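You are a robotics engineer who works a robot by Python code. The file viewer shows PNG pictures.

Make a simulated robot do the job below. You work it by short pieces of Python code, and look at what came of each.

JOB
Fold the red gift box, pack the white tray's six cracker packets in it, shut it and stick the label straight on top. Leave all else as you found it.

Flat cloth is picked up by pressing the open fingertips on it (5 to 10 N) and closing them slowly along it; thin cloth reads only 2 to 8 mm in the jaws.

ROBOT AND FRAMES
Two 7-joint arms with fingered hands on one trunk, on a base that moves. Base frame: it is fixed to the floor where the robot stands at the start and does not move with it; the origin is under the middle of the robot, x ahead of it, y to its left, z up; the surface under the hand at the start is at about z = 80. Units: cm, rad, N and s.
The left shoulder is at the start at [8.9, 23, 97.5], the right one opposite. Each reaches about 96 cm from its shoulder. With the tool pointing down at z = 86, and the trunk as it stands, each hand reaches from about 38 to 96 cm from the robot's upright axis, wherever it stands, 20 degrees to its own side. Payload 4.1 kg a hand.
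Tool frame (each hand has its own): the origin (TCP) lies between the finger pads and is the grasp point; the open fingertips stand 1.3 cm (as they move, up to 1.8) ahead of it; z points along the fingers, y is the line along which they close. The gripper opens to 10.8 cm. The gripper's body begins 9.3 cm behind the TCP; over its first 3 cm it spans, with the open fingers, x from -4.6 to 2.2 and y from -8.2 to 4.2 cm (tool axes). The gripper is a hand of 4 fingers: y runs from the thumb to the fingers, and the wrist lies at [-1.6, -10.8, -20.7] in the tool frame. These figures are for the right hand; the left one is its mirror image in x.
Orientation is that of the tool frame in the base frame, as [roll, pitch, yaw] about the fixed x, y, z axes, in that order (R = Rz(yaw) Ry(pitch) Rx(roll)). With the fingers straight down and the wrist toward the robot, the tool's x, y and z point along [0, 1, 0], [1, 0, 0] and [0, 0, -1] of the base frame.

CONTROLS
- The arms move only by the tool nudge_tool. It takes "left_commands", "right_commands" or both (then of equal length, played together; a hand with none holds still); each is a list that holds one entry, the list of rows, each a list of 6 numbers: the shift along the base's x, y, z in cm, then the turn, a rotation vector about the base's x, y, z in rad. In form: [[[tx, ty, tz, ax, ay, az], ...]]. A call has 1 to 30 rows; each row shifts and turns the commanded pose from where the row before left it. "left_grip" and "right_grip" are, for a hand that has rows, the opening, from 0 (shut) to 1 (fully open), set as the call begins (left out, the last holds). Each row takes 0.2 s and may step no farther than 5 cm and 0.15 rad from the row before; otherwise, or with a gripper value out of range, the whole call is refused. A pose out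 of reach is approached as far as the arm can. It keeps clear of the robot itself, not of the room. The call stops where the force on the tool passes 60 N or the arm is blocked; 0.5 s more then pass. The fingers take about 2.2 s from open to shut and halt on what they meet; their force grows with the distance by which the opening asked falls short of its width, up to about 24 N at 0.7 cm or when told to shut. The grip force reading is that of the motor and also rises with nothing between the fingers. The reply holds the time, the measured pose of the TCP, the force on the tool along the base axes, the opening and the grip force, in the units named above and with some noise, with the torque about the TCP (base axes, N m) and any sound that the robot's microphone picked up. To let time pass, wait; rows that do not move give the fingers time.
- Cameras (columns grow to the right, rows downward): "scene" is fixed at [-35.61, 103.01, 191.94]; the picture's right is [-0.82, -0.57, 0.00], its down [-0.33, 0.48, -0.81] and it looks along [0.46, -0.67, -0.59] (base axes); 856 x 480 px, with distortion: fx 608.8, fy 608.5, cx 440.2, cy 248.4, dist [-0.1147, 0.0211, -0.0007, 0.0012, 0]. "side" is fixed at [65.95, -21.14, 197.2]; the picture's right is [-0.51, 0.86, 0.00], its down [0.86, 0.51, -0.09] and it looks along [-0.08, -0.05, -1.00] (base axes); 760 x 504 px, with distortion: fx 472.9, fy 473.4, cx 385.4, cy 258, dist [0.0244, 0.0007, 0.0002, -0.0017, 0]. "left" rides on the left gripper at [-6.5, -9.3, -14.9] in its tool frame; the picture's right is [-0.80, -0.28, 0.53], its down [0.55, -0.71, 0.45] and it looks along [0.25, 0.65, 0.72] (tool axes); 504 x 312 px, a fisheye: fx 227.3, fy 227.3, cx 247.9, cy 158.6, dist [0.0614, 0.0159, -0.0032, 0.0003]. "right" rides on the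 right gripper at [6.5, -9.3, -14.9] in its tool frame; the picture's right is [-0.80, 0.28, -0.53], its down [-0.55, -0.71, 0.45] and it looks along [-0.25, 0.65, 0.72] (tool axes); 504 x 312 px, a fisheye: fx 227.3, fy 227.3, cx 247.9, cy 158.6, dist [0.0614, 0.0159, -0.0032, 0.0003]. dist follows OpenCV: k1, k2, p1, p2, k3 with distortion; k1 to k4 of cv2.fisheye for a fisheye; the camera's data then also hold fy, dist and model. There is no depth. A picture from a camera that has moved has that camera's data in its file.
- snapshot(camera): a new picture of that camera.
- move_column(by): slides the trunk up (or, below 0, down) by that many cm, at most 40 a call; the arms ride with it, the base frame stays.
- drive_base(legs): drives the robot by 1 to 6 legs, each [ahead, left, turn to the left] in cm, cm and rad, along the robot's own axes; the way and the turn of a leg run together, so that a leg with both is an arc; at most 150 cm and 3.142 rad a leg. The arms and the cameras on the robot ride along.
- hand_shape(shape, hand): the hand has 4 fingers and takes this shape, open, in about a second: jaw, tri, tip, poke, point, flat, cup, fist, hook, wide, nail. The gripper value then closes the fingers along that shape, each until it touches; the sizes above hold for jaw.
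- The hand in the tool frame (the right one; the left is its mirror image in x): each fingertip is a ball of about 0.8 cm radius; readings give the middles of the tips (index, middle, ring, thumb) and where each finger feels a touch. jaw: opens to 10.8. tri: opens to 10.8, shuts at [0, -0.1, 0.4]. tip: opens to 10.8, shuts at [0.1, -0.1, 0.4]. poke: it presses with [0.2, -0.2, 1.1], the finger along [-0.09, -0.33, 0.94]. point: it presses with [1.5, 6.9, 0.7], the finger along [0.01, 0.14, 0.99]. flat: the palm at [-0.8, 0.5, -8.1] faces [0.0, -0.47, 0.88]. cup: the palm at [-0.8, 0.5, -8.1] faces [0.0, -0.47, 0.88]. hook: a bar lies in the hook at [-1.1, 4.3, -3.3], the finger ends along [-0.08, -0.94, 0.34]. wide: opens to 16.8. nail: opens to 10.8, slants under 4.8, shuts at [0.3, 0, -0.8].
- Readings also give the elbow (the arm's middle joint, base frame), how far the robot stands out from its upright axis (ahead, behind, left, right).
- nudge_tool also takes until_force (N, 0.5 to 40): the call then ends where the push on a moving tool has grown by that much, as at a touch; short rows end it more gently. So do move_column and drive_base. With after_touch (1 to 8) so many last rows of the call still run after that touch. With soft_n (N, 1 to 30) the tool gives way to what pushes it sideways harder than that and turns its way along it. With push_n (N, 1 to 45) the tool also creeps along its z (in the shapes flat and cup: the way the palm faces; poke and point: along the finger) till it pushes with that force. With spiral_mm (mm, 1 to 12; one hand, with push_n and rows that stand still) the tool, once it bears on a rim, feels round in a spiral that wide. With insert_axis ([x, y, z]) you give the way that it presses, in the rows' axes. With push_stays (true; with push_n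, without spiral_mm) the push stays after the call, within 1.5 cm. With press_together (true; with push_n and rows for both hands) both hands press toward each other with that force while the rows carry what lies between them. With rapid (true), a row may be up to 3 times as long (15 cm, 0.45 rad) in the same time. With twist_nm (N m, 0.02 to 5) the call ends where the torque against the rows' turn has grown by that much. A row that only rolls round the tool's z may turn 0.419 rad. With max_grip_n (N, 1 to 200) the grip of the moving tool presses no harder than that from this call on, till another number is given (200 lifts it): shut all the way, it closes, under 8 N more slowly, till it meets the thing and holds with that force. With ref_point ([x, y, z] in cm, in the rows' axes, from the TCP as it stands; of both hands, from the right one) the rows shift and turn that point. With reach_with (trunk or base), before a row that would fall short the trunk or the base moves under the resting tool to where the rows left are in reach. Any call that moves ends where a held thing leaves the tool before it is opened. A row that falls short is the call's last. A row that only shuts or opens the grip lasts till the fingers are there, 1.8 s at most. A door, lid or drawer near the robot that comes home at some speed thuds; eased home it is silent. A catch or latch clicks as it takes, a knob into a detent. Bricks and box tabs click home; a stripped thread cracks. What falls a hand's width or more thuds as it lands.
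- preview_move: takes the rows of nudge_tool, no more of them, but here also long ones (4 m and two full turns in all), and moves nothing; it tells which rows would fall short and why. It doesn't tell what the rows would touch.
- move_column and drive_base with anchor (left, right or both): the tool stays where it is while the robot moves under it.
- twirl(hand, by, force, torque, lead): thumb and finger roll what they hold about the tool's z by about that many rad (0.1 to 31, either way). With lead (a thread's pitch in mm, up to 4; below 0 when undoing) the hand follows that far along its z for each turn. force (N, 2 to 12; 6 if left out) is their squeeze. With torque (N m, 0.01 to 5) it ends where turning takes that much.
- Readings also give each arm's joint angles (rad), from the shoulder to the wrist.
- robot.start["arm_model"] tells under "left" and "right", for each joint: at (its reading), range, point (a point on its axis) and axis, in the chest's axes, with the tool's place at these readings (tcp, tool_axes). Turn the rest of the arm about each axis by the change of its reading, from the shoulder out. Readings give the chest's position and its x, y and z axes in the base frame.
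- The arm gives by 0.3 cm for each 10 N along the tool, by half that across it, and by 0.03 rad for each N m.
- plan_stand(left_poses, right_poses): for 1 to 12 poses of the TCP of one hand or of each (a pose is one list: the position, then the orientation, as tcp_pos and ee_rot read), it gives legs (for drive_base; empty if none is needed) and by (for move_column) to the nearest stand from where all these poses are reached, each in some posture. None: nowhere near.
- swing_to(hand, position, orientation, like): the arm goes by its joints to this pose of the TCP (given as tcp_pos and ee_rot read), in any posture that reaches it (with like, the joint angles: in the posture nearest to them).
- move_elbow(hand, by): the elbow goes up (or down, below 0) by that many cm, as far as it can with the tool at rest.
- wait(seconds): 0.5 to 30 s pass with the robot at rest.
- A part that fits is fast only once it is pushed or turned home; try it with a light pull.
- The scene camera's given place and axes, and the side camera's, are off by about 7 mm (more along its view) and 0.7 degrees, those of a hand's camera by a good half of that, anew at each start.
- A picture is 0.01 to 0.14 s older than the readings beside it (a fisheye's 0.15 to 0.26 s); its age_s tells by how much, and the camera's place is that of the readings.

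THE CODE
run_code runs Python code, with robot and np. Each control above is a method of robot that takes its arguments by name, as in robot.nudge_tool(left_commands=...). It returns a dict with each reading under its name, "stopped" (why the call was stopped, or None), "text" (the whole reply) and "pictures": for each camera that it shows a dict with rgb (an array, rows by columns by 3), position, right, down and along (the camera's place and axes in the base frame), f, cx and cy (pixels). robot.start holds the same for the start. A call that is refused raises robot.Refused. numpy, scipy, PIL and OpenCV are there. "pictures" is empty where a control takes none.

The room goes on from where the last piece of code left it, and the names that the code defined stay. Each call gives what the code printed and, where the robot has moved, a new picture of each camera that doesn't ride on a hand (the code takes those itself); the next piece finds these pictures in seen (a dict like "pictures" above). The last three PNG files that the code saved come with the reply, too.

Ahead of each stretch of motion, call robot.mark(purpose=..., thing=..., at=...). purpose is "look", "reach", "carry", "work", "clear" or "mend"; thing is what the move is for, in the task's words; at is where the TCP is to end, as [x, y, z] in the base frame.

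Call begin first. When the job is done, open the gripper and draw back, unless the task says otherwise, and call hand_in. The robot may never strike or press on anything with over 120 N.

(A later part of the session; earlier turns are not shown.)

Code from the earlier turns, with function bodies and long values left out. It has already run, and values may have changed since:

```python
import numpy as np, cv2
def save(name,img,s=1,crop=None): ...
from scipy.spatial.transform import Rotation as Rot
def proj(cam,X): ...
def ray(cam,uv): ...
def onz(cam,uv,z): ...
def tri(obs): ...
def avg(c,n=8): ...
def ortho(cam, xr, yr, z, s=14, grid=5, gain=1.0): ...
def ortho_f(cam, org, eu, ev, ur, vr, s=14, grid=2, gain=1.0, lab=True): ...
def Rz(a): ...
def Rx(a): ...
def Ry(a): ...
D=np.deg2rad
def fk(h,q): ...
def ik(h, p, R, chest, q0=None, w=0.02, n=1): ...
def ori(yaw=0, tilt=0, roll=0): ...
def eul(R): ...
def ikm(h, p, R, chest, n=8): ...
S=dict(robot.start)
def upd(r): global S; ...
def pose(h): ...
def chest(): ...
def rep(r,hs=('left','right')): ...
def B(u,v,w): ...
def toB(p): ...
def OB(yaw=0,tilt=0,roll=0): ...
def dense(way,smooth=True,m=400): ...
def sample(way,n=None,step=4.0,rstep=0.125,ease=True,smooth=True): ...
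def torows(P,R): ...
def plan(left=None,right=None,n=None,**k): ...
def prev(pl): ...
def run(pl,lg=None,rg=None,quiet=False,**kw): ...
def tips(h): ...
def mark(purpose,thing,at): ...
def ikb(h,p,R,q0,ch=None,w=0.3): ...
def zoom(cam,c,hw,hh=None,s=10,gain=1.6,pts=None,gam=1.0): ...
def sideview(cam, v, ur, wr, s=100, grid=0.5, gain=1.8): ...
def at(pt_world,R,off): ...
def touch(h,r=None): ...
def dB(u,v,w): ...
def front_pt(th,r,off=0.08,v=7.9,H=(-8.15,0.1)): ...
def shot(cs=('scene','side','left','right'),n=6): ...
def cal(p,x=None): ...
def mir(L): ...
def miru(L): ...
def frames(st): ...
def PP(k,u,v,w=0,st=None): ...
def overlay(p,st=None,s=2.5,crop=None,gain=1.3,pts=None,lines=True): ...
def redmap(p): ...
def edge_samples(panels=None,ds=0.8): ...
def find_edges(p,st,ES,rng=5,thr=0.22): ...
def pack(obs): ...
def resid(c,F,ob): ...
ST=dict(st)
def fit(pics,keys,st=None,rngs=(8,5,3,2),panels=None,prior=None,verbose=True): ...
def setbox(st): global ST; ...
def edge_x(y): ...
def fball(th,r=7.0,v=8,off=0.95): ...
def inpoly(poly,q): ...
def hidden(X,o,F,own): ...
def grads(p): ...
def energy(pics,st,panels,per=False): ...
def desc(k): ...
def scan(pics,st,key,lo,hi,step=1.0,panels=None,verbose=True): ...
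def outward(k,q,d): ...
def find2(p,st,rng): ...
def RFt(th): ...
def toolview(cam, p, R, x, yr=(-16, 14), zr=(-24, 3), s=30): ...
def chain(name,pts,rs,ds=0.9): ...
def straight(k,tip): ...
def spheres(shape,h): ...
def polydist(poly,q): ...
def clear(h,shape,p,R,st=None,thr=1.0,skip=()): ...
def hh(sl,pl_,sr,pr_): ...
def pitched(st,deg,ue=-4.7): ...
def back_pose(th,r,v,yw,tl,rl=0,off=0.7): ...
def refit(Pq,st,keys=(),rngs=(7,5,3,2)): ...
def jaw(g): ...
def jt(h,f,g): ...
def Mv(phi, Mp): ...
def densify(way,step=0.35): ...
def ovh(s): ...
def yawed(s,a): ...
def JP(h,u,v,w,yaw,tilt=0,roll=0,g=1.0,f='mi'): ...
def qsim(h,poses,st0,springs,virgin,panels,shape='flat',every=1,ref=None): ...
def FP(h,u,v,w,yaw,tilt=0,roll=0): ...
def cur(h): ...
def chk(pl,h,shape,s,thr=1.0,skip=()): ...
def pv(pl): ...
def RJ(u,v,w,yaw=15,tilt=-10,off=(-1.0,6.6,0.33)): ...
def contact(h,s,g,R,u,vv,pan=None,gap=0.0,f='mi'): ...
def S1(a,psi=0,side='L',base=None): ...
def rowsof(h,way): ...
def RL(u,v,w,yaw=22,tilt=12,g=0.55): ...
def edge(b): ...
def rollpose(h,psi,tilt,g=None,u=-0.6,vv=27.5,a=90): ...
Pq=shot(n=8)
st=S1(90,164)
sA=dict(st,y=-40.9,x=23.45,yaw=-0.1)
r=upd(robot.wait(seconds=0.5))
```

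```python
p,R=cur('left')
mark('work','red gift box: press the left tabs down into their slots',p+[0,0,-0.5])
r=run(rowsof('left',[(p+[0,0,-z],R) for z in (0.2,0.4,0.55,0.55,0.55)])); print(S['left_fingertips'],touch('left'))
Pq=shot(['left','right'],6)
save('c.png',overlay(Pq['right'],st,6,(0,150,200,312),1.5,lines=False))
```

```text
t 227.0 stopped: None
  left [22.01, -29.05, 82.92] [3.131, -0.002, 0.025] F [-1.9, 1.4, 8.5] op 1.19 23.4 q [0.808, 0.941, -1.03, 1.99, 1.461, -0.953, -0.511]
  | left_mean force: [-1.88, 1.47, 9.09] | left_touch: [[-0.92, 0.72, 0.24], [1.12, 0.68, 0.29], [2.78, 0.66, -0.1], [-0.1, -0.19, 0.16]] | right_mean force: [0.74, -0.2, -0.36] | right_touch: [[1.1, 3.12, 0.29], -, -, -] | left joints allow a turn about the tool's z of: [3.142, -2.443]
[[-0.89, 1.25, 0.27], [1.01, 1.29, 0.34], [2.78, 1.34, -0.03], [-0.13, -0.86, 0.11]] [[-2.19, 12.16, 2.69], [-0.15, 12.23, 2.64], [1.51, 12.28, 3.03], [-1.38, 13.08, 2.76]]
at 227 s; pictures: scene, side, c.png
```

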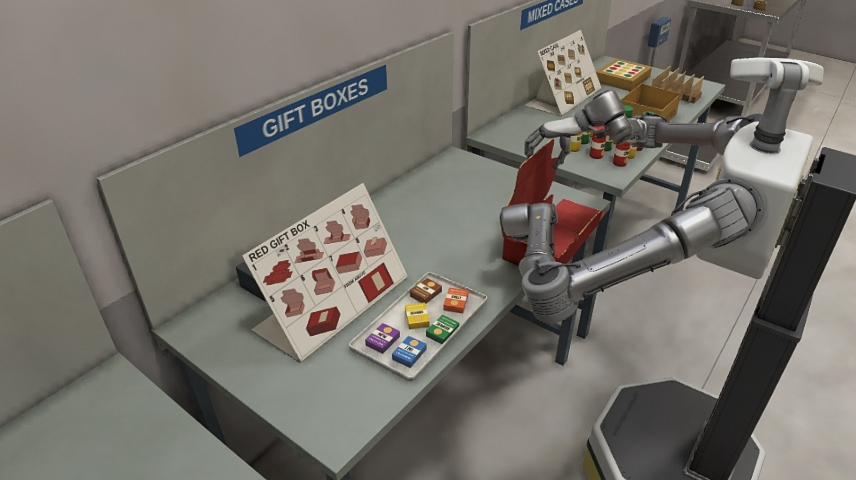

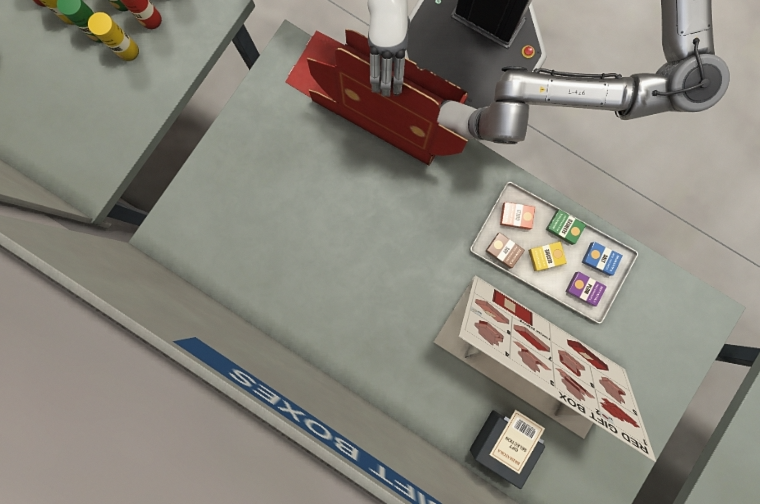

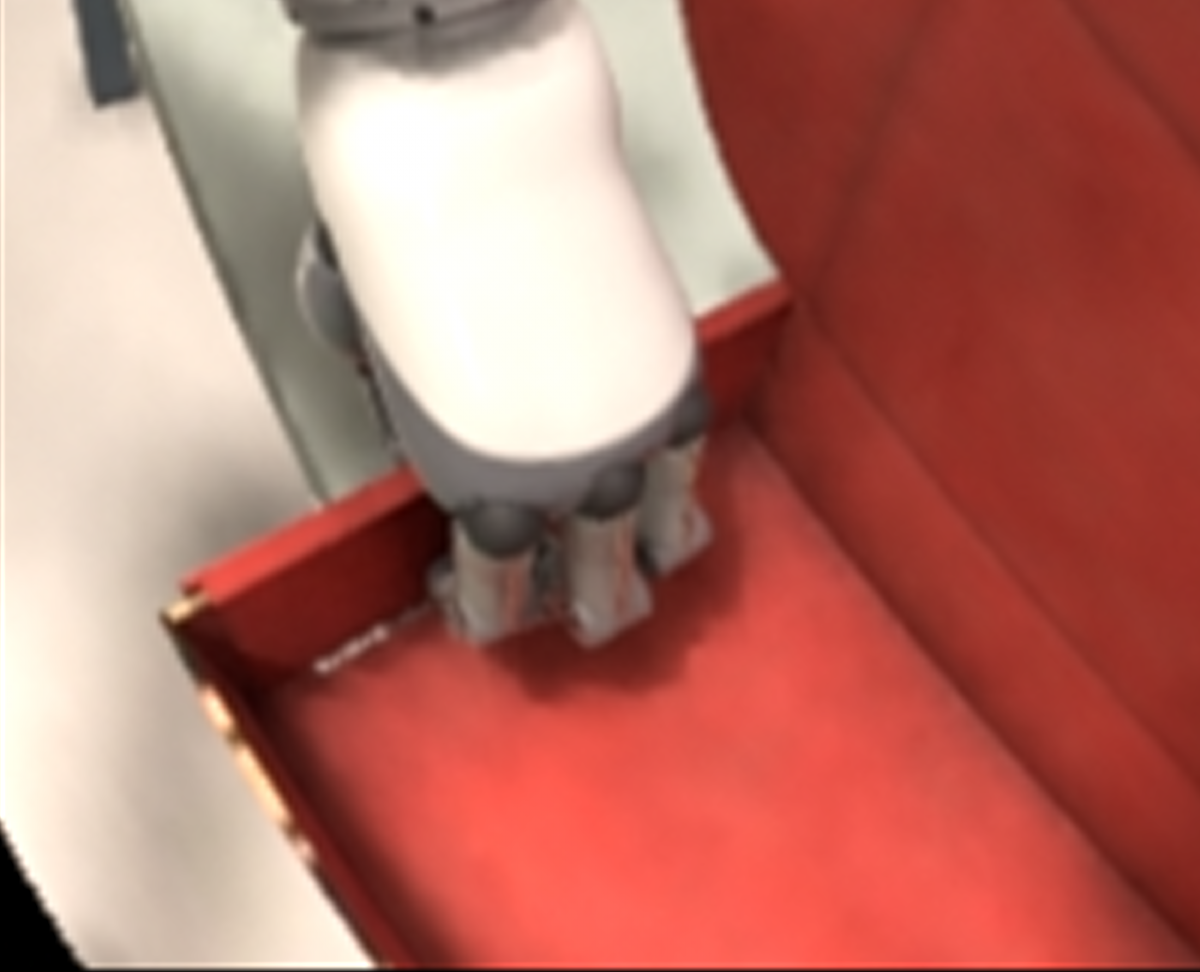

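```python
p,R=cur('left'); th=p+R@np.array([-0.1,-0.5,0.15]); ax=R[:,0]
def rock(p,R,c,ax,deg,dz=0):
    Q=Rot.from_rotvec(ax*D(deg)).as_matrix(); return (c+Q@(p-c)+[0,0,dz],Q@R)
w=rock(p,R,th,ax,8); print((w[0]+w[1]@[0,1.2,0.3])-(p+R@[0,1.2,0.3]))
mark('work','red gift box: press the left tabs down into their slots',w[0])
r=run(rowsof('left',[rock(p,R,th,ax,a,dz) for a,dz in ((3,-0.1),(6,-0.2),(9,-0.3),(9,-0.3),(9,-0.3))])); print(S['left_fingertips'],touch('left'))
Pq=shot(['left','right'],6)
save('c.png',overlay(Pq['right'],st,6,(0,150,200,312),1.5,lines=False))
```

```text
[-0.00094844  0.03740823 -0.23513448]
t 228.5 stopped: None
  left [21.9, -29.29, 82.85] [-2.989, -0.003, 0.027] F [-2.1, 1.0, 15.2] op 1.25 24.8 q [0.88, 0.897, -1.1, 1.998, 1.342, -1.07, -0.372]
  | left_mean force: [-3.09, 0.67, 14.7] | left_touch: [[-0.81, 0.56, 0.45], [1.06, 0.64, 0.26], [2.79, 0.61, 0.06], [-0.03, -0.37, 0.0]] | right_mean force: [0.6, 0.25, -0.27] | right_touch: [[1.24, 3.1, 0.25], -, -, -] | left joints allow a turn about the tool's z of: [1.92, -1.92]
[[-0.86, 0.97, 0.29], [0.91, 1.2, 0.17], [2.74, 1.22, -0.09], [-0.11, -0.99, 0.15]] [[-2.19, 12.15, 2.32], [-0.32, 12.08, 2.5], [1.41, 12.11, 2.71], [-1.43, 13.02, 2.91]]
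at 228 s; pictures: scene, side, c.png
```

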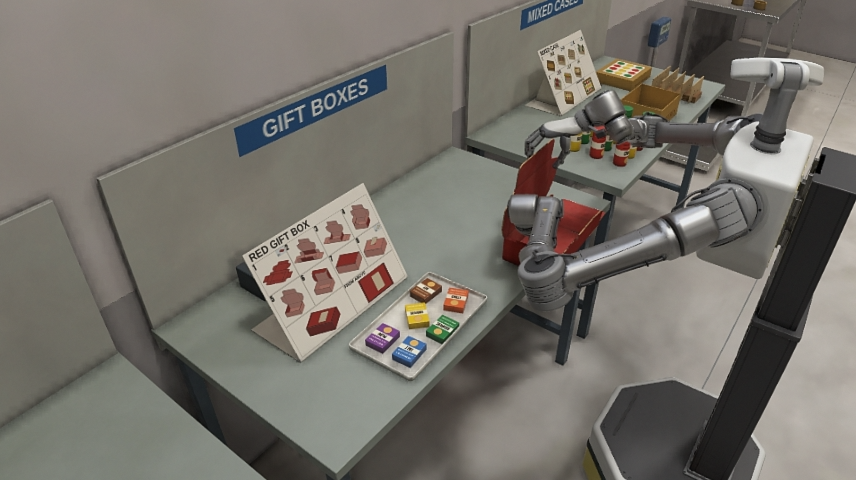

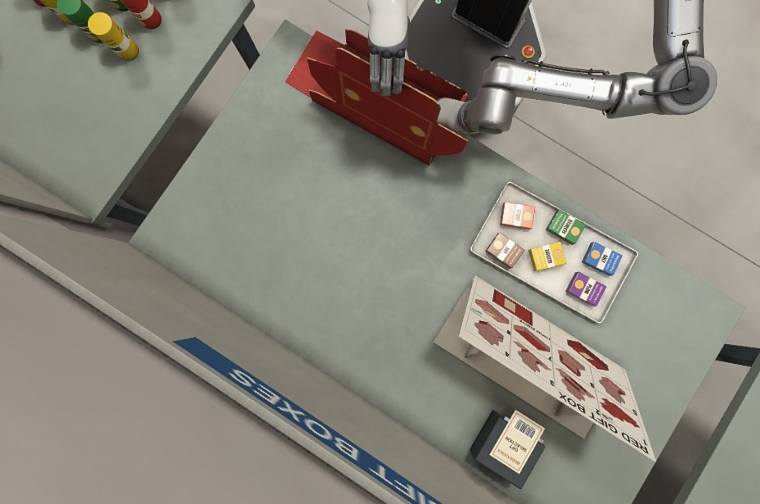

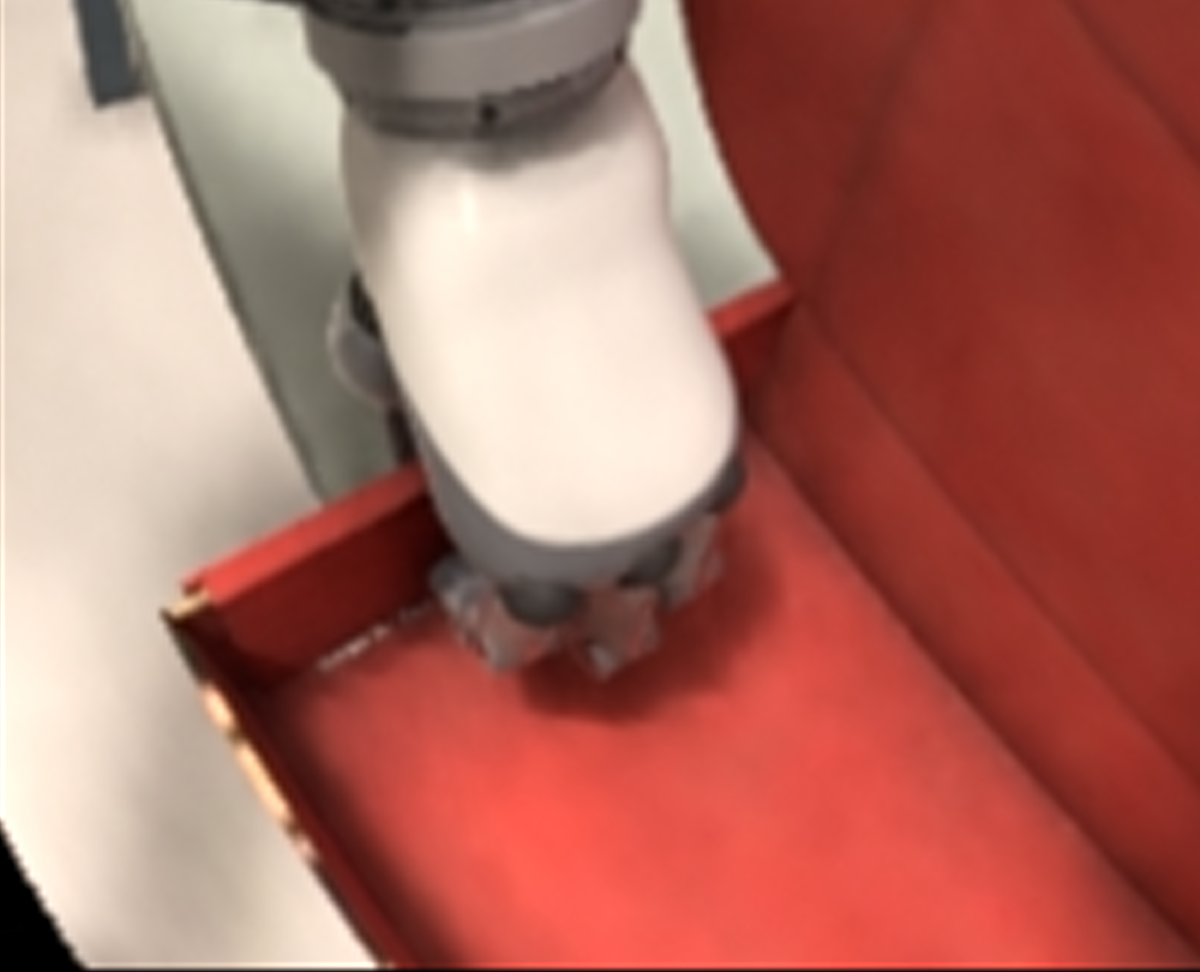

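```python
def avg(c,n=8):
    L=[]
    for _ in range(n):
        r=robot.snapshot(camera=c); L.append(r['pictures'][c])
        for l in r.get('text','').split('\n'):
            if any(k in l.lower() for k in ('click','sound','heard','thud')): print('SNAP:',l)
    p=dict(L[-1]); p['rgb']=np.mean([l['rgb'].astype(float) for l in L],0).astype(np.float32)
    for k in ['position','right','down','along']: p[k]=np.mean([l[k] for l in L],0)
    return p
print(robot.snapshot(camera='side')['text'][:600])
Pq=shot(n=4); st=dict(S1(90,180),y=-42.2,front=85.5,back=89)
st=fit(list(Pq.values()),['x','y','yaw'],st,panels=['iR','oL','front','eFR','back','eBR'],rngs=(4,3,2)); setbox(st); print(ovh(st))
pL,RL_=pose('left'); piv=pL.copy()
sN=yawed(st,-5.5); sN['x']+=0.8; print(ovh(sN),sN['x'],sN['y'],sN['yaw'])
setbox(dict(sN,back=86))
sB=dict(ST)
wayB=[JP('right',12.3,19.5,3.0,-80,0,0),JP('right',9.5,19.6,3.0,-80,0,0),JP('right',5.8,18.3,3.0,-80,0,3),JP('right',3.2,14.8,3.0,-80,0,8),JP('right',2.2,10.5,3.0,-80,0,12),JP('right',3.0,7.9,3.0,-80,0,14),JP('right',4.2,6.9,3.0,-80,0,14)]
o=qsim('right',densify(wayB),sB,{'back':(86,200.0)},{'eBR':11.0},['eBR','back'],shape=jaw(1),every=4)
wayF=[JP('right',-12.6,19.5,3.0,-85,0,0),JP('right',-9.5,19.6,3.0,-85,0,0),JP('right',-5.8,18.3,3.0,-85,0,0),JP('right',-3.2,14.8,3.0,-85,0,0),JP('right',-2.2,10.5,3.0,-85,0,0),JP('right',-3.0,7.9,3.0,-85,0,0),JP('right',-3.9,7.0,3.0,-85,0,0)]
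o=qsim('right',densify(wayF),dict(sB,eBR=90),{'front':(85,200.0)},{'eFR':11.0},['eFR','front'],shape=jaw(1),every=4)
```

```text
taken
[31, 60, 60, 3] {'x': np.float64(23.53), 'y': np.float64(-41.89), 'yaw': np.float64(0.3)} res 0.72
[3.72, 4.31, 3.66, 2.72, 1.78]
[2.93, 3.44, 4.07, 5.15, 5.02] 23.116344900896564 -41.98607188629215 -5.201385638575618
0 [ 12.3 -19.5   3. ] {'back': 86, 'eBR': 0} [] | 
4 [ 10.9 -19.6   3. ] {'back': 87, 'eBR': 6} ['ix1-eBR@(15.0,-20.2)'] | 
8 [  9.5 -19.6   3. ] {'back': 89, 'eBR': 15} ['ix1-eBR@(15.0,-20.2)'] | 
12 [  8.2 -19.4   3. ] {'back': 88, 'eBR': 27} ['ix1-eBR@(13.7,-20.0)'] | 
16 [  6.9 -18.9   3. ] {'back': 87, 'eBR': 39} ['ixT-eBR@(11.0,-19.5)'] | 
20 [  5.7 -18.2   3. ] {'back': 87, 'eBR': 50} ['ixT-eBR@(10.9,-19.7)'] | 
24 [  4.7 -17.3   3. ] {'back': 86, 'eBR': 61} ['ixT-eBR@(10.8,-19.8)'] | 
28 [  3.9 -16.2   3. ] {'back': 86, 'eBR': 72} ['ixT-eBR@(10.7,-20.0)'] | 
32 [  3.3 -15.    3. ] {'back': 86, 'eBR': 83} ['mi1-eBR@(15.0,-19.0)'] | 
36 [  2.8 -13.7   3. ] {'back': 86, 'eBR': 95} ['mi1-eBR@(14.9,-19.4)'] | 
40 [  2.5 -12.3   3. ] {'back': 86, 'eBR': 106} ['mi1-eBR@(14.8,-19.9)'] | 
44 [  2.3 -11.    3. ] {'back': 86, 'eBR': 119} ['riT-eBR@(11.7,-17.8)'] | 
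48 [ 2.3 -9.6  3. ] {'back': 86, 'eBR': 131} ['riT-eBR@(11.7,-18.4)'] | 
52 [ 2.8 -8.3  3. ] {'back': 85, 'eBR': 143} ['riT-eBR@(11.8,-18.9)'] | 
56 [ 3.6 -7.3  3. ] {'back': 85, 'eBR': 155} ['riT-eBR@(11.8,-19.2)'] | 
58 [ 4.2 -6.9  3. ] {'back': 85, 'eBR': 161} ['riT-eBR@(11.9,-19.2)'] | 
0 [-12.6 -19.5   3. ] {'front': 85, 'eFR': 0} [] | 
4 [-11.2 -19.7   3. ] {'front': 86, 'eFR': 3} ['ri1-eFR@(-14.2,-20.2)'] | 
8 [ -9.9 -19.6   3. ] {'front': 87, 'eFR': 12} ['ri1-eFR@(-14.1,-20.2)'] | 
12 [ -8.5 -19.4   3. ] {'front': 87, 'eFR': 23} ['ri1-eFR@(-14.1,-20.2)'] | 
16 [ -7.2 -19.    3. ] {'front': 87, 'eFR': 34} ['ri2-eFR@(-12.7,-20.0)'] | 
20 [ -6.  -18.4   3. ] {'front': 86, 'eFR': 45} ['riT-eFR@(-11.4,-20.0)'] | 
24 [ -4.9 -17.5   3. ] {'front': 86, 'eFR': 56} ['riT-eFR@(-11.3,-20.2)'] | 
28 [ -4.  -16.4   3. ] {'front': 85, 'eFR': 66} ['riT-eFR@(-11.2,-20.2)'] | 
32 [ -3.4 -15.2   3. ] {'front': 85, 'eFR': 79} ['mi1-eFR@(-14.9,-18.8)'] | 
36 [ -2.9 -14.    3. ] {'front': 85, 'eFR': 92} ['mi1-eFR@(-14.9,-19.0)'] | 
40 [ -2.4 -12.7   3. ] {'front': 85, 'eFR': 107} ['ixT-eFR@(-10.9,-17.1)'] | riT-eBR 0.3
44 [ -2.2 -11.3   3. ] {'front': 85, 'eFR': 121} ['ixT-eFR@(-10.9,-17.7)'] | ri1-eBR 0.3
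48 [-2.3 -9.9  3. ] {'front': 85, 'eFR': 134} ['ixT-eFR@(-10.9,-18.3)'] | 
52 [-2.7 -8.6  3. ] {'front': 85, 'eFR': 146} ['ixT-eFR@(-10.9,-18.9)'] | 
56 [-3.4 -7.4  3. ] {'front': 85, 'eFR': 157} ['ixT-eFR@(-11.0,-19.4)'] | 
58 [-3.9 -7.   3. ] {'front': 85, 'eFR': 162} ['ixT-eFR@(-11.0,-19.5)'] |
at 228 s; pictures: none, as the robot has not moved
```

```python
setbox(st)
pR,RR=cur('right'); pL,RL_=cur('left'); pm,Rm=pose('left')
wR=[(pR+[1.0,-0.5,4.5],RR),(pR+[2.0,-8,7],RR)]
Q=Rz(D(-5.5)); l1=(pm+[0,0.1,0.2],OB(-88.6,-3,0)); l2=(pm+[0.8,0.1,0.2],Q@OB(-88.6,-3,0))
mark('work','red gift box: turn it so that the right panel overhangs',l2[0])
r=run(plan(left=[l1],right=[wR[0]],n=3))
r=run(plan(left=[l2],right=[wR[1]],n=5))
mark('work','red gift box: let go of the left wall to check the tabs',l2[0])
r=upd(robot.nudge_tool(left_commands=[[[0]*6]*2],left_grip=0.33)); rep(r,['left']); print(touch('left'))
Pq=shot(n=4); st=dict(sN,back=86)
st=fit(list(Pq.values()),['x','y','yaw'],st,panels=['iR','oL','front','eFR','back','eBR'],rngs=(7,5,3,2)); print(ovh(st))
for k,lo,hi in (('back',75,95),('front',75,95)): st=scan(list(Pq.values()),st,k,lo,hi,1.0)
save('a.png',overlay(Pq['side'],st,4,(270,0,570,270)))
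save('b.png',np.hstack([overlay(Pq['left'],st,2,None,1.4,lines=False),overlay(Pq['right'],st,2,None,1.4,lines=False)]))
```

```text
t 230.3 stopped: None
  left [21.93, -29.17, 83.01] [-3.089, -0.002, 0.028] F [0.0, -0.5, -0.1] op 0.97 23.9 q [0.834, 0.929, -1.056, 2.002, 1.41, -0.997, -0.449]
  right [29.02, -42.3, 113.09] [2.89, -0.005, 2.018] F [-0.8, -0.4, -0.2] op 5.92 0.0 q [1.134, 0.627, -0.796, 2.208, 0.688, -1.597, 1.03]
  | left_touch: [[-0.91, 0.65, 0.4], [0.96, 0.73, 0.45], [2.85, 0.71, -0.08], [-0.11, -0.3, 0.14]] | left joints allow a turn about the tool's z of: [3.142, -2.094] | right joints allow a turn about the tool's z of: [1.745, -4.014]
t 232.6 stopped: None
  left [22.64, -29.3, 83.04] [-3.092, 0.0, -0.069] F [-0.4, 0.3, 0.2] op 1.02 23.9 q [0.864, 0.909, -1.052, 1.943, 1.504, -1.03, -0.597]
  right [30.15, -49.87, 115.92] [2.89, -0.005, 2.018] F [0.2, -0.7, 0.8] op 5.92 0.0 q [1.089, 0.784, -0.653, 2.234, 0.834, -1.55, 0.922]
  | left_touch: [[-0.79, 0.59, 0.4], [0.92, 0.57, 0.39], [2.71, 0.57, -0.1], [-0.1, -0.29, 0.08]] | left joints allow a turn about the tool's z of: [2.967, -2.094] | right joints allow a turn about the tool's z of: [1.92, -4.014]
t 234.2 stopped: None
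  left [22.61, -29.25, 83.05] [-3.09, -0.002, -0.067] F [0.0, 0.0, 0.4] op 3.68 0.0 q [0.864, 0.911, -1.052, 1.944, 1.503, -1.03, -0.595]
  | left_mean force: [-0.02, -0.22, -0.03] | right_mean force: [0.05, -0.05, -0.13] | left joints allow a turn about the tool's z of: [2.967, -2.094]
[[-1.68, 12.13, 2.62], [0.02, 12.03, 2.63], [1.81, 11.87, 3.13], [-0.93, 12.94, 2.98]]
[41, 46, 52, 8] {'x': np.float64(23.32), 'y': np.float64(-42.01), 'yaw': np.float64(-3.76)} res 0.56
[3.05, 3.58, 3.88, 4.42, 4.08]
back best 81.0 per cam {'scene': np.float64(81.0), 'side': np.float64(75.0), 'left': np.float64(81.0), 'right': np.float64(82.0)}
front best 86.0 per cam {'scene': np.float64(82.0), 'side': np.float64(85.0), 'left': np.float64(86.0), 'right': np.float64(84.0)}
at 234 s; pictures: scene, side, a.png
```

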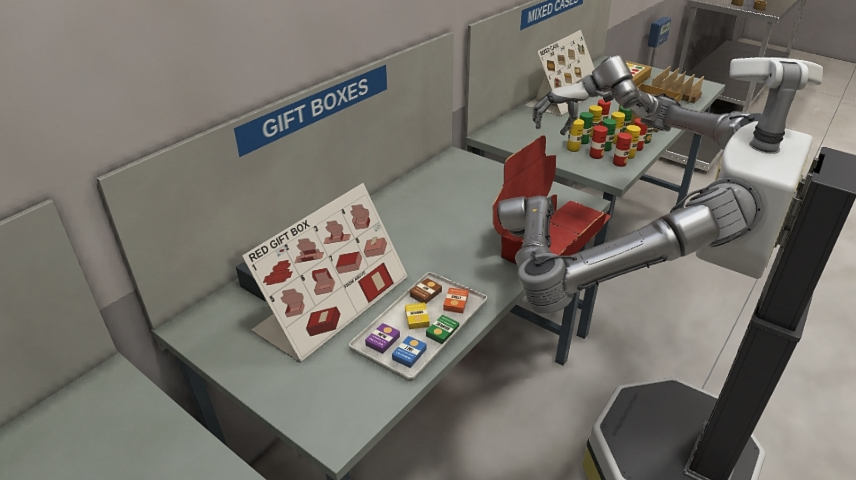

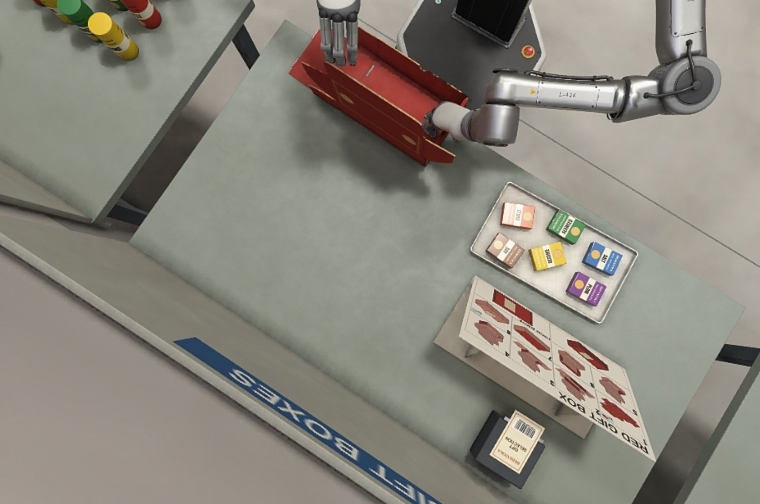

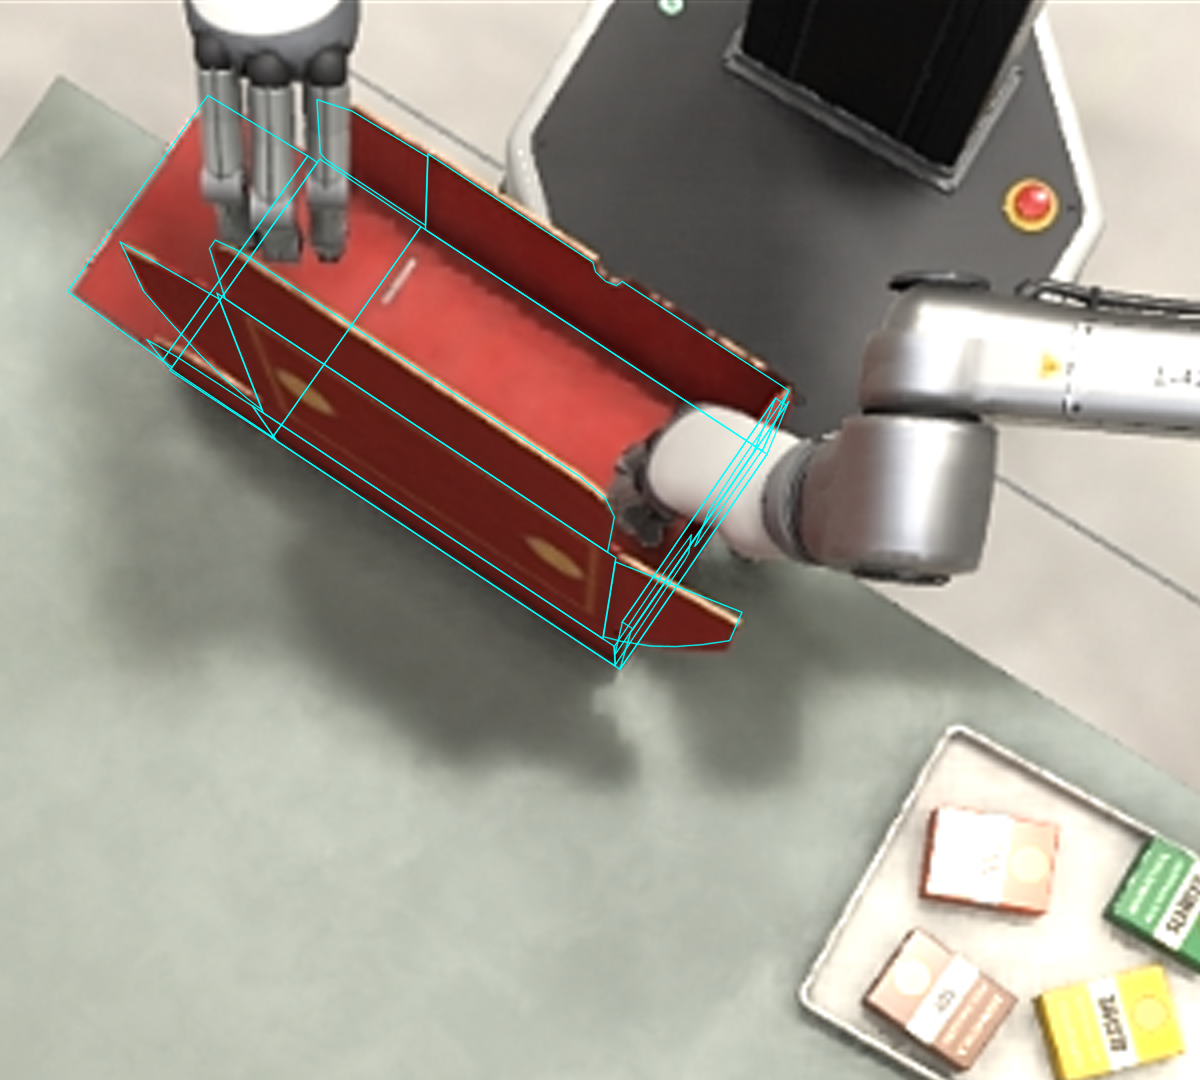

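View /workdir/runs/start0/b.png

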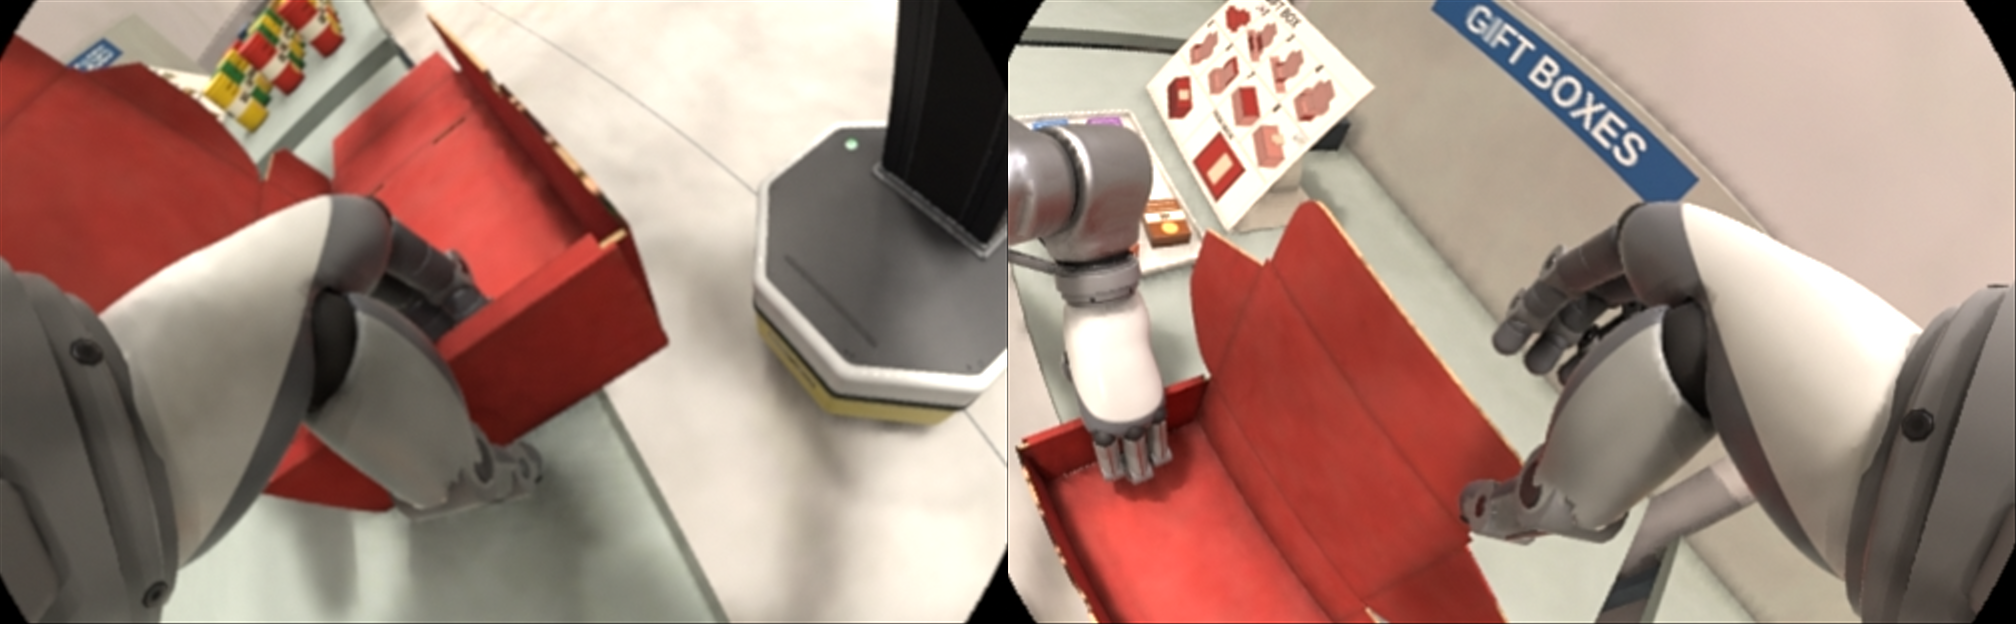

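```python
def upd(r):
    for h in ('left','right'):
        if h+'_tcp_pos' in r: S.pop(h+'_touch',None)
    S.update({k:v for k,v in r.items() if k!='pictures'}); return r
S.pop('left_touch',None); S.pop('right_touch',None)
st=dict(st,front=85,back=81); setbox(st)
c=cal(Pq['side']); print('bottle',onz(c,np.array([[128.,50.]]),80) if True else None, 'nb corner edge',onz(c,np.array([[255.,0.],[95.,222.]]),80))
lH=JP('left',0.8,5.3,1.7,-90,-10); lD=JP('left',0.8,5.3,0.15,-90,-10)
print('L',clear('left',jaw(1),*lH,st,1.5),'|',clear('left',jaw(1),*JP('left',0.8,5.3,1.1,-90,-10),st,1.5))
wayA=[JP('right',12.5,19,31,-50,6),JP('right',13.6,25,19,-75,0),JP('right',13.4,22.5,8,-80,0),JP('right',13.2,19.7,3.0,-80,0)]
pl=plan(right=wayA,step=4.2); chk(pl,'right',jaw(1),st,2.0)
wayB=[JP('right',9.5,19.6,3.0,-80,0,0),JP('right',5.8,18.3,3.0,-80,0,3),JP('right',3.2,14.8,3.0,-80,0,8),JP('right',2.2,10.5,3.0,-80,0,12),JP('right',3.1,7.9,3.0,-80,0,13),JP('right',4.7,6.9,3.0,-80,0,13)]
o=qsim('right',densify(wayA[-1:]+wayB),st,{'back':(81,200.0)},{'eBR':11.0},['eBR','back'],shape=jaw(1),every=6)
print(hh(jaw(1),lH,jaw(1),wayB[-1]))
pv(plan(right=wayA+wayB))
```

```text
bottle [[  44.66492361 -109.32596188   80.        ]] nb corner edge [[ 16.87343096 -88.8185503   80.        ]
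 [ 85.78028621 -92.41396803  80.        ]]
L ixT-floor 0.7, miT-floor 0.7, ixT-table 0.9, miT-table 0.9, riT-floor 1.1, riT-table 1.3 | ixT-floor 0.1, miT-floor 0.1, ixT-table 0.3, miT-table 0.3, riT-floor 0.5, riT-table 0.7, th0-oL 1.3, th0-sL 1.3
  12 ixT-eBR 1.5
  13 ix1-eBR 1.0
  14 ix1-eBR 0.8
0 [ 13.2 -19.7   3. ] {'back': 81, 'eBR': 0} [] | 
6 [ 11.1 -19.7   3. ] {'back': 83, 'eBR': 9} ['ix1-eBR@(15.1,-20.3)'] | 
12 [  9.  -19.5   3. ] {'back': 84, 'eBR': 24} ['ix1-eBR@(14.8,-20.4)'] | 
18 [  7. -19.   3.] {'back': 83, 'eBR': 40} ['ix1-eBR@(14.5,-20.8)'] | 
24 [  5.3 -17.9   3. ] {'back': 82, 'eBR': 56} ['ixT-eBR@(10.4,-19.9)'] | 
30 [  3.9 -16.3   3. ] {'back': 81, 'eBR': 72} ['ixT-eBR@(10.1,-20.2)'] | 
36 [  3.1 -14.4   3. ] {'back': 81, 'eBR': 89} ['mi1-eBR@(14.3,-19.7)'] | 
42 [  2.5 -12.4   3. ] {'back': 81, 'eBR': 105} ['mi2-eBR@(11.6,-19.5)'] | 
48 [  2.2 -10.3   3. ] {'back': 81, 'eBR': 123} ['riT-eBR@(11.3,-18.4)'] | 
54 [ 2.8 -8.3  3. ] {'back': 81, 'eBR': 142} ['riT-eBR@(11.4,-19.0)'] | 
60 [ 4.4 -7.   3. ] {'back': 80, 'eBR': 160} ['riT-eBR@(11.6,-19.2)'] | 
61 [ 4.7 -6.9  3. ] {'back': 80, 'eBR': 163} ['riT-eBR@(11.7,-19.1)'] | 
('mi1', 'mi1', 9.4)
20 rows: every row is in reach
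right fingertips at the last pose, as now bent (base frame): [[25.1, -51.1, 82.7], [26.8, -51.6, 83.1], [28.4, -51.8, 83.8], [24.5, -58.7, 83.1]]
at 234 s; pictures: scene, side
```

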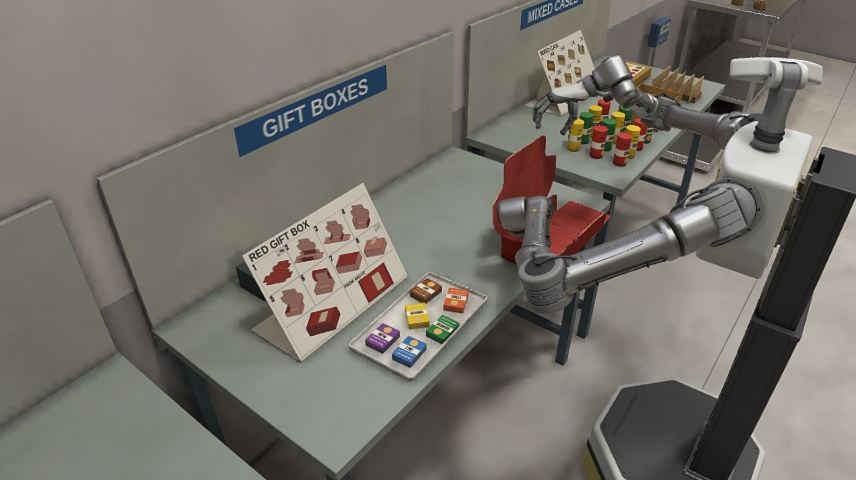

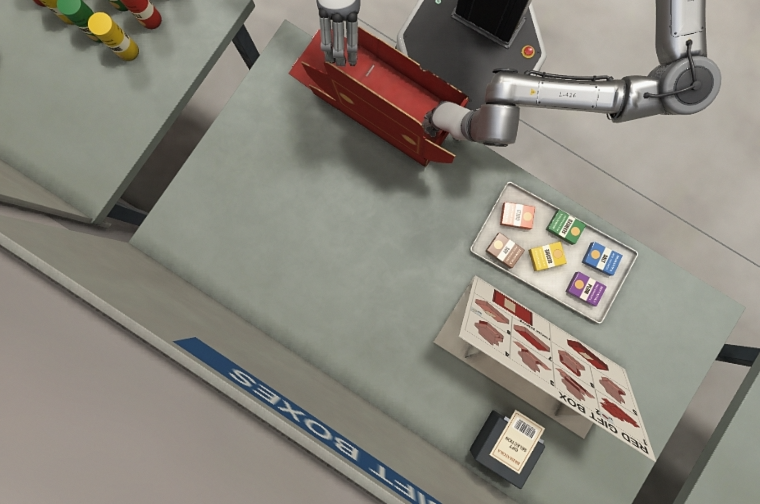

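```python
mark('reach','red gift box: back right ear',wayA[-1][0])
pl=plan(right=wayA,step=4.2); n=len(pl['right'][0])-1
pl.update(plan(left=[lH],n=n))
r=run(pl,lg=1.0,rg=1.0,quiet=True); print(r['stopped'])
r=run(plan(left=[lD],n=3)); print([toB(t).round(2) for t in tips('left')],touch('left'))
P1=shot(['side','right','left'],3)
st=fit(list(P1.values()),['x','y','yaw'],st,panels=['iR','oL','front','eFR'],rngs=(5,3,2))
save('b.png',np.hstack([overlay(P1['left'],st,2,None,1.4),overlay(P1['right'],st,2,None,1.4)]))
```

```text
None
t 239.2 stopped: None
  left [23.71, -30.85, 82.39] [-2.99, -0.003, -0.07] F [-2.1, 1.6, 16.0] op 10.39 0.1 q [0.923, 0.834, -1.11, 1.895, 1.415, -1.093, -0.515]
  | left_touch: [-, [1.18, 6.08, 1.24], -, -] | left joints allow a turn about the tool's z of: [2.967, -2.094]
[array([-1.2 ,  5.08,  1.17]), array([0.6 , 5.34, 1.21]), array([2.43, 5.02, 1.43]), array([ 0.35, 17.18,  3.12])] [None, [0.82, 5.33, 0.25], None, None]
[49, 19, 37] {'x': np.float64(23.41), 'y': np.float64(-42.04), 'yaw': np.float64(-3.97)} res 0.66
at 239 s; pictures: scene, side
```

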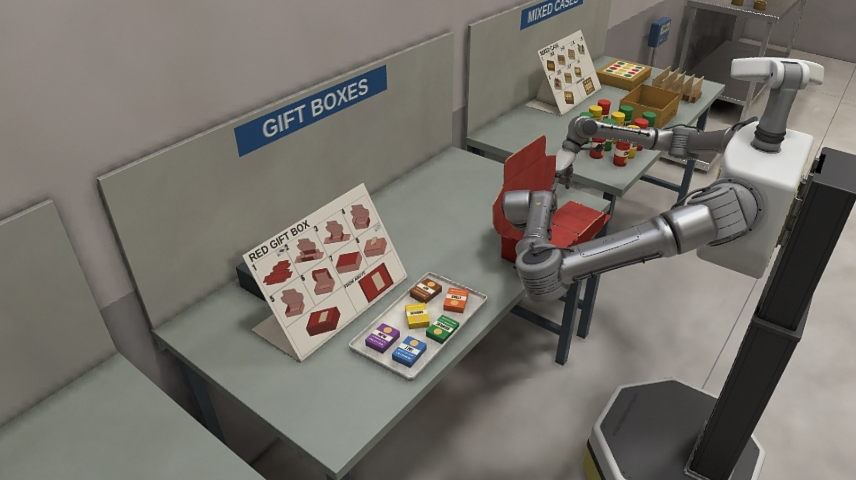

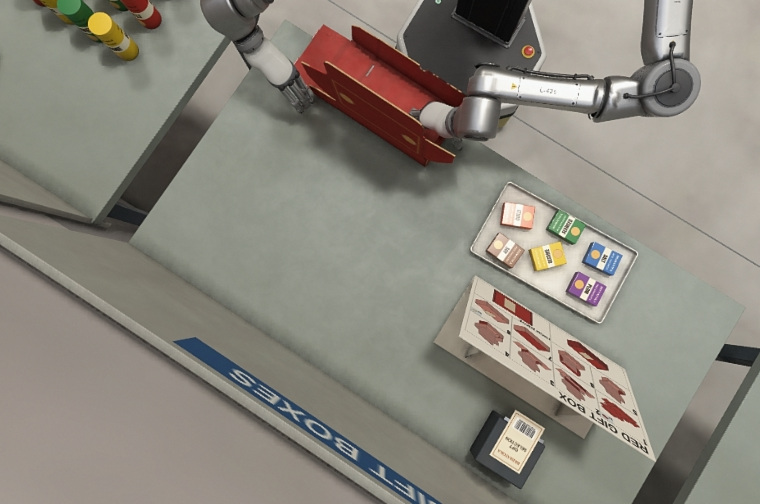

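View /workdir/runs/start0/b.png

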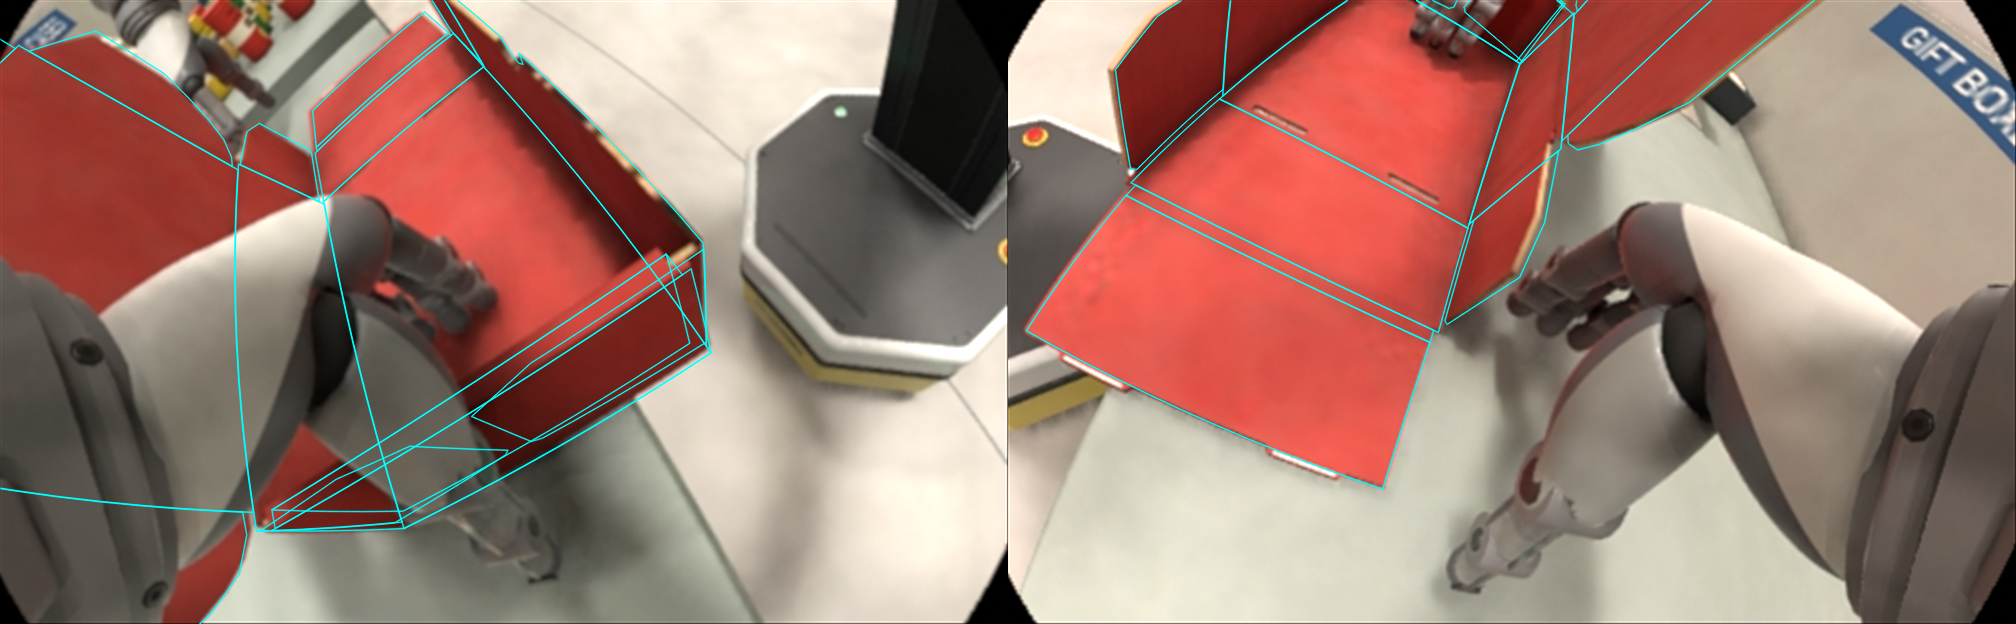

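```python
setbox(st)
wayB=[JP('right',9.5,19.6,3.0,-80,0,0),JP('right',5.8,18.3,3.0,-80,0,3),JP('right',3.2,14.8,3.0,-80,0,8),JP('right',2.2,10.5,3.0,-80,0,12),JP('right',3.1,7.9,3.0,-80,0,13),JP('right',4.7,6.9,3.0,-80,0,13)]
p,R=cur('left')
pl=plan(right=wayB,step=1.8,rstep=0.08); n=len(pl['right'][0])-1
pl.update(rowsof('left',[(p+[0,0,-0.3],R)]*n))
mark('work','red gift box: fold the back right ear in',wayB[-1][0])
r=run(pl); print(touch('right'),touch('left'))
Pq=shot(n=3); st=dict(st,eBR=162)
st=fit(list(Pq.values()),['x','y','yaw'],st,panels=['iR','oL','front','eFR'],rngs=(5,3,2)); print(ovh(st))
for k,lo,hi in (('back',70,92),('eBR',140,178)): st=scan(list(Pq.values()),st,k,lo,hi,1.0)
save('b.png',np.hstack([overlay(Pq['left'],st,2,None,1.4),overlay(Pq['right'],st,2,None,1.4)]))
```

```text
t 243.3 stopped: None
  right [25.01, -54.9, 83.31] [-3.132, 0.221, 2.899] F [-0.3, -0.3, 0.0] op 10.41 0.1 q [0.529, 0.733, -0.726, 2.058, 0.93, -1.154, -0.356]
  left [23.82, -30.67, 82.31] [-3.008, -0.009, -0.065] F [-0.3, 4.4, 19.7] op 10.43 0.1 q [0.913, 0.84, -1.103, 1.895, 1.417, -1.077, -0.524]
  | left_touch: [-, [0.84, 6.87, 1.12], -, -] | right_touch: [-, -, [-3.25, 6.71, 0.85], -] | left joints allow a turn about the tool's z of: [2.967, -2.094] | right joints allow a turn about the tool's z of: [2.094, -4.189]
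[None, None, [6.96, -6.7, 3.13], None] [None, [0.51, 4.72, 0.29], None, None]
[18, 55, 23, 0] {'x': np.float64(23.55), 'y': np.float64(-42.49), 'yaw': np.float64(-3.06)} res 0.45
[2.96, 3.5, 3.63, 3.92, 3.48]
back best 81.0 per cam {'scene': np.float64(81.0), 'side': np.float64(71.0), 'left': np.float64(91.0), 'right': np.float64(81.0)}
eBR best 150.0 per cam {'scene': np.float64(142.0), 'side': np.float64(178.0), 'left': np.float64(164.0), 'right': np.float64(158.0)}
at 243 s; pictures: scene, side
```

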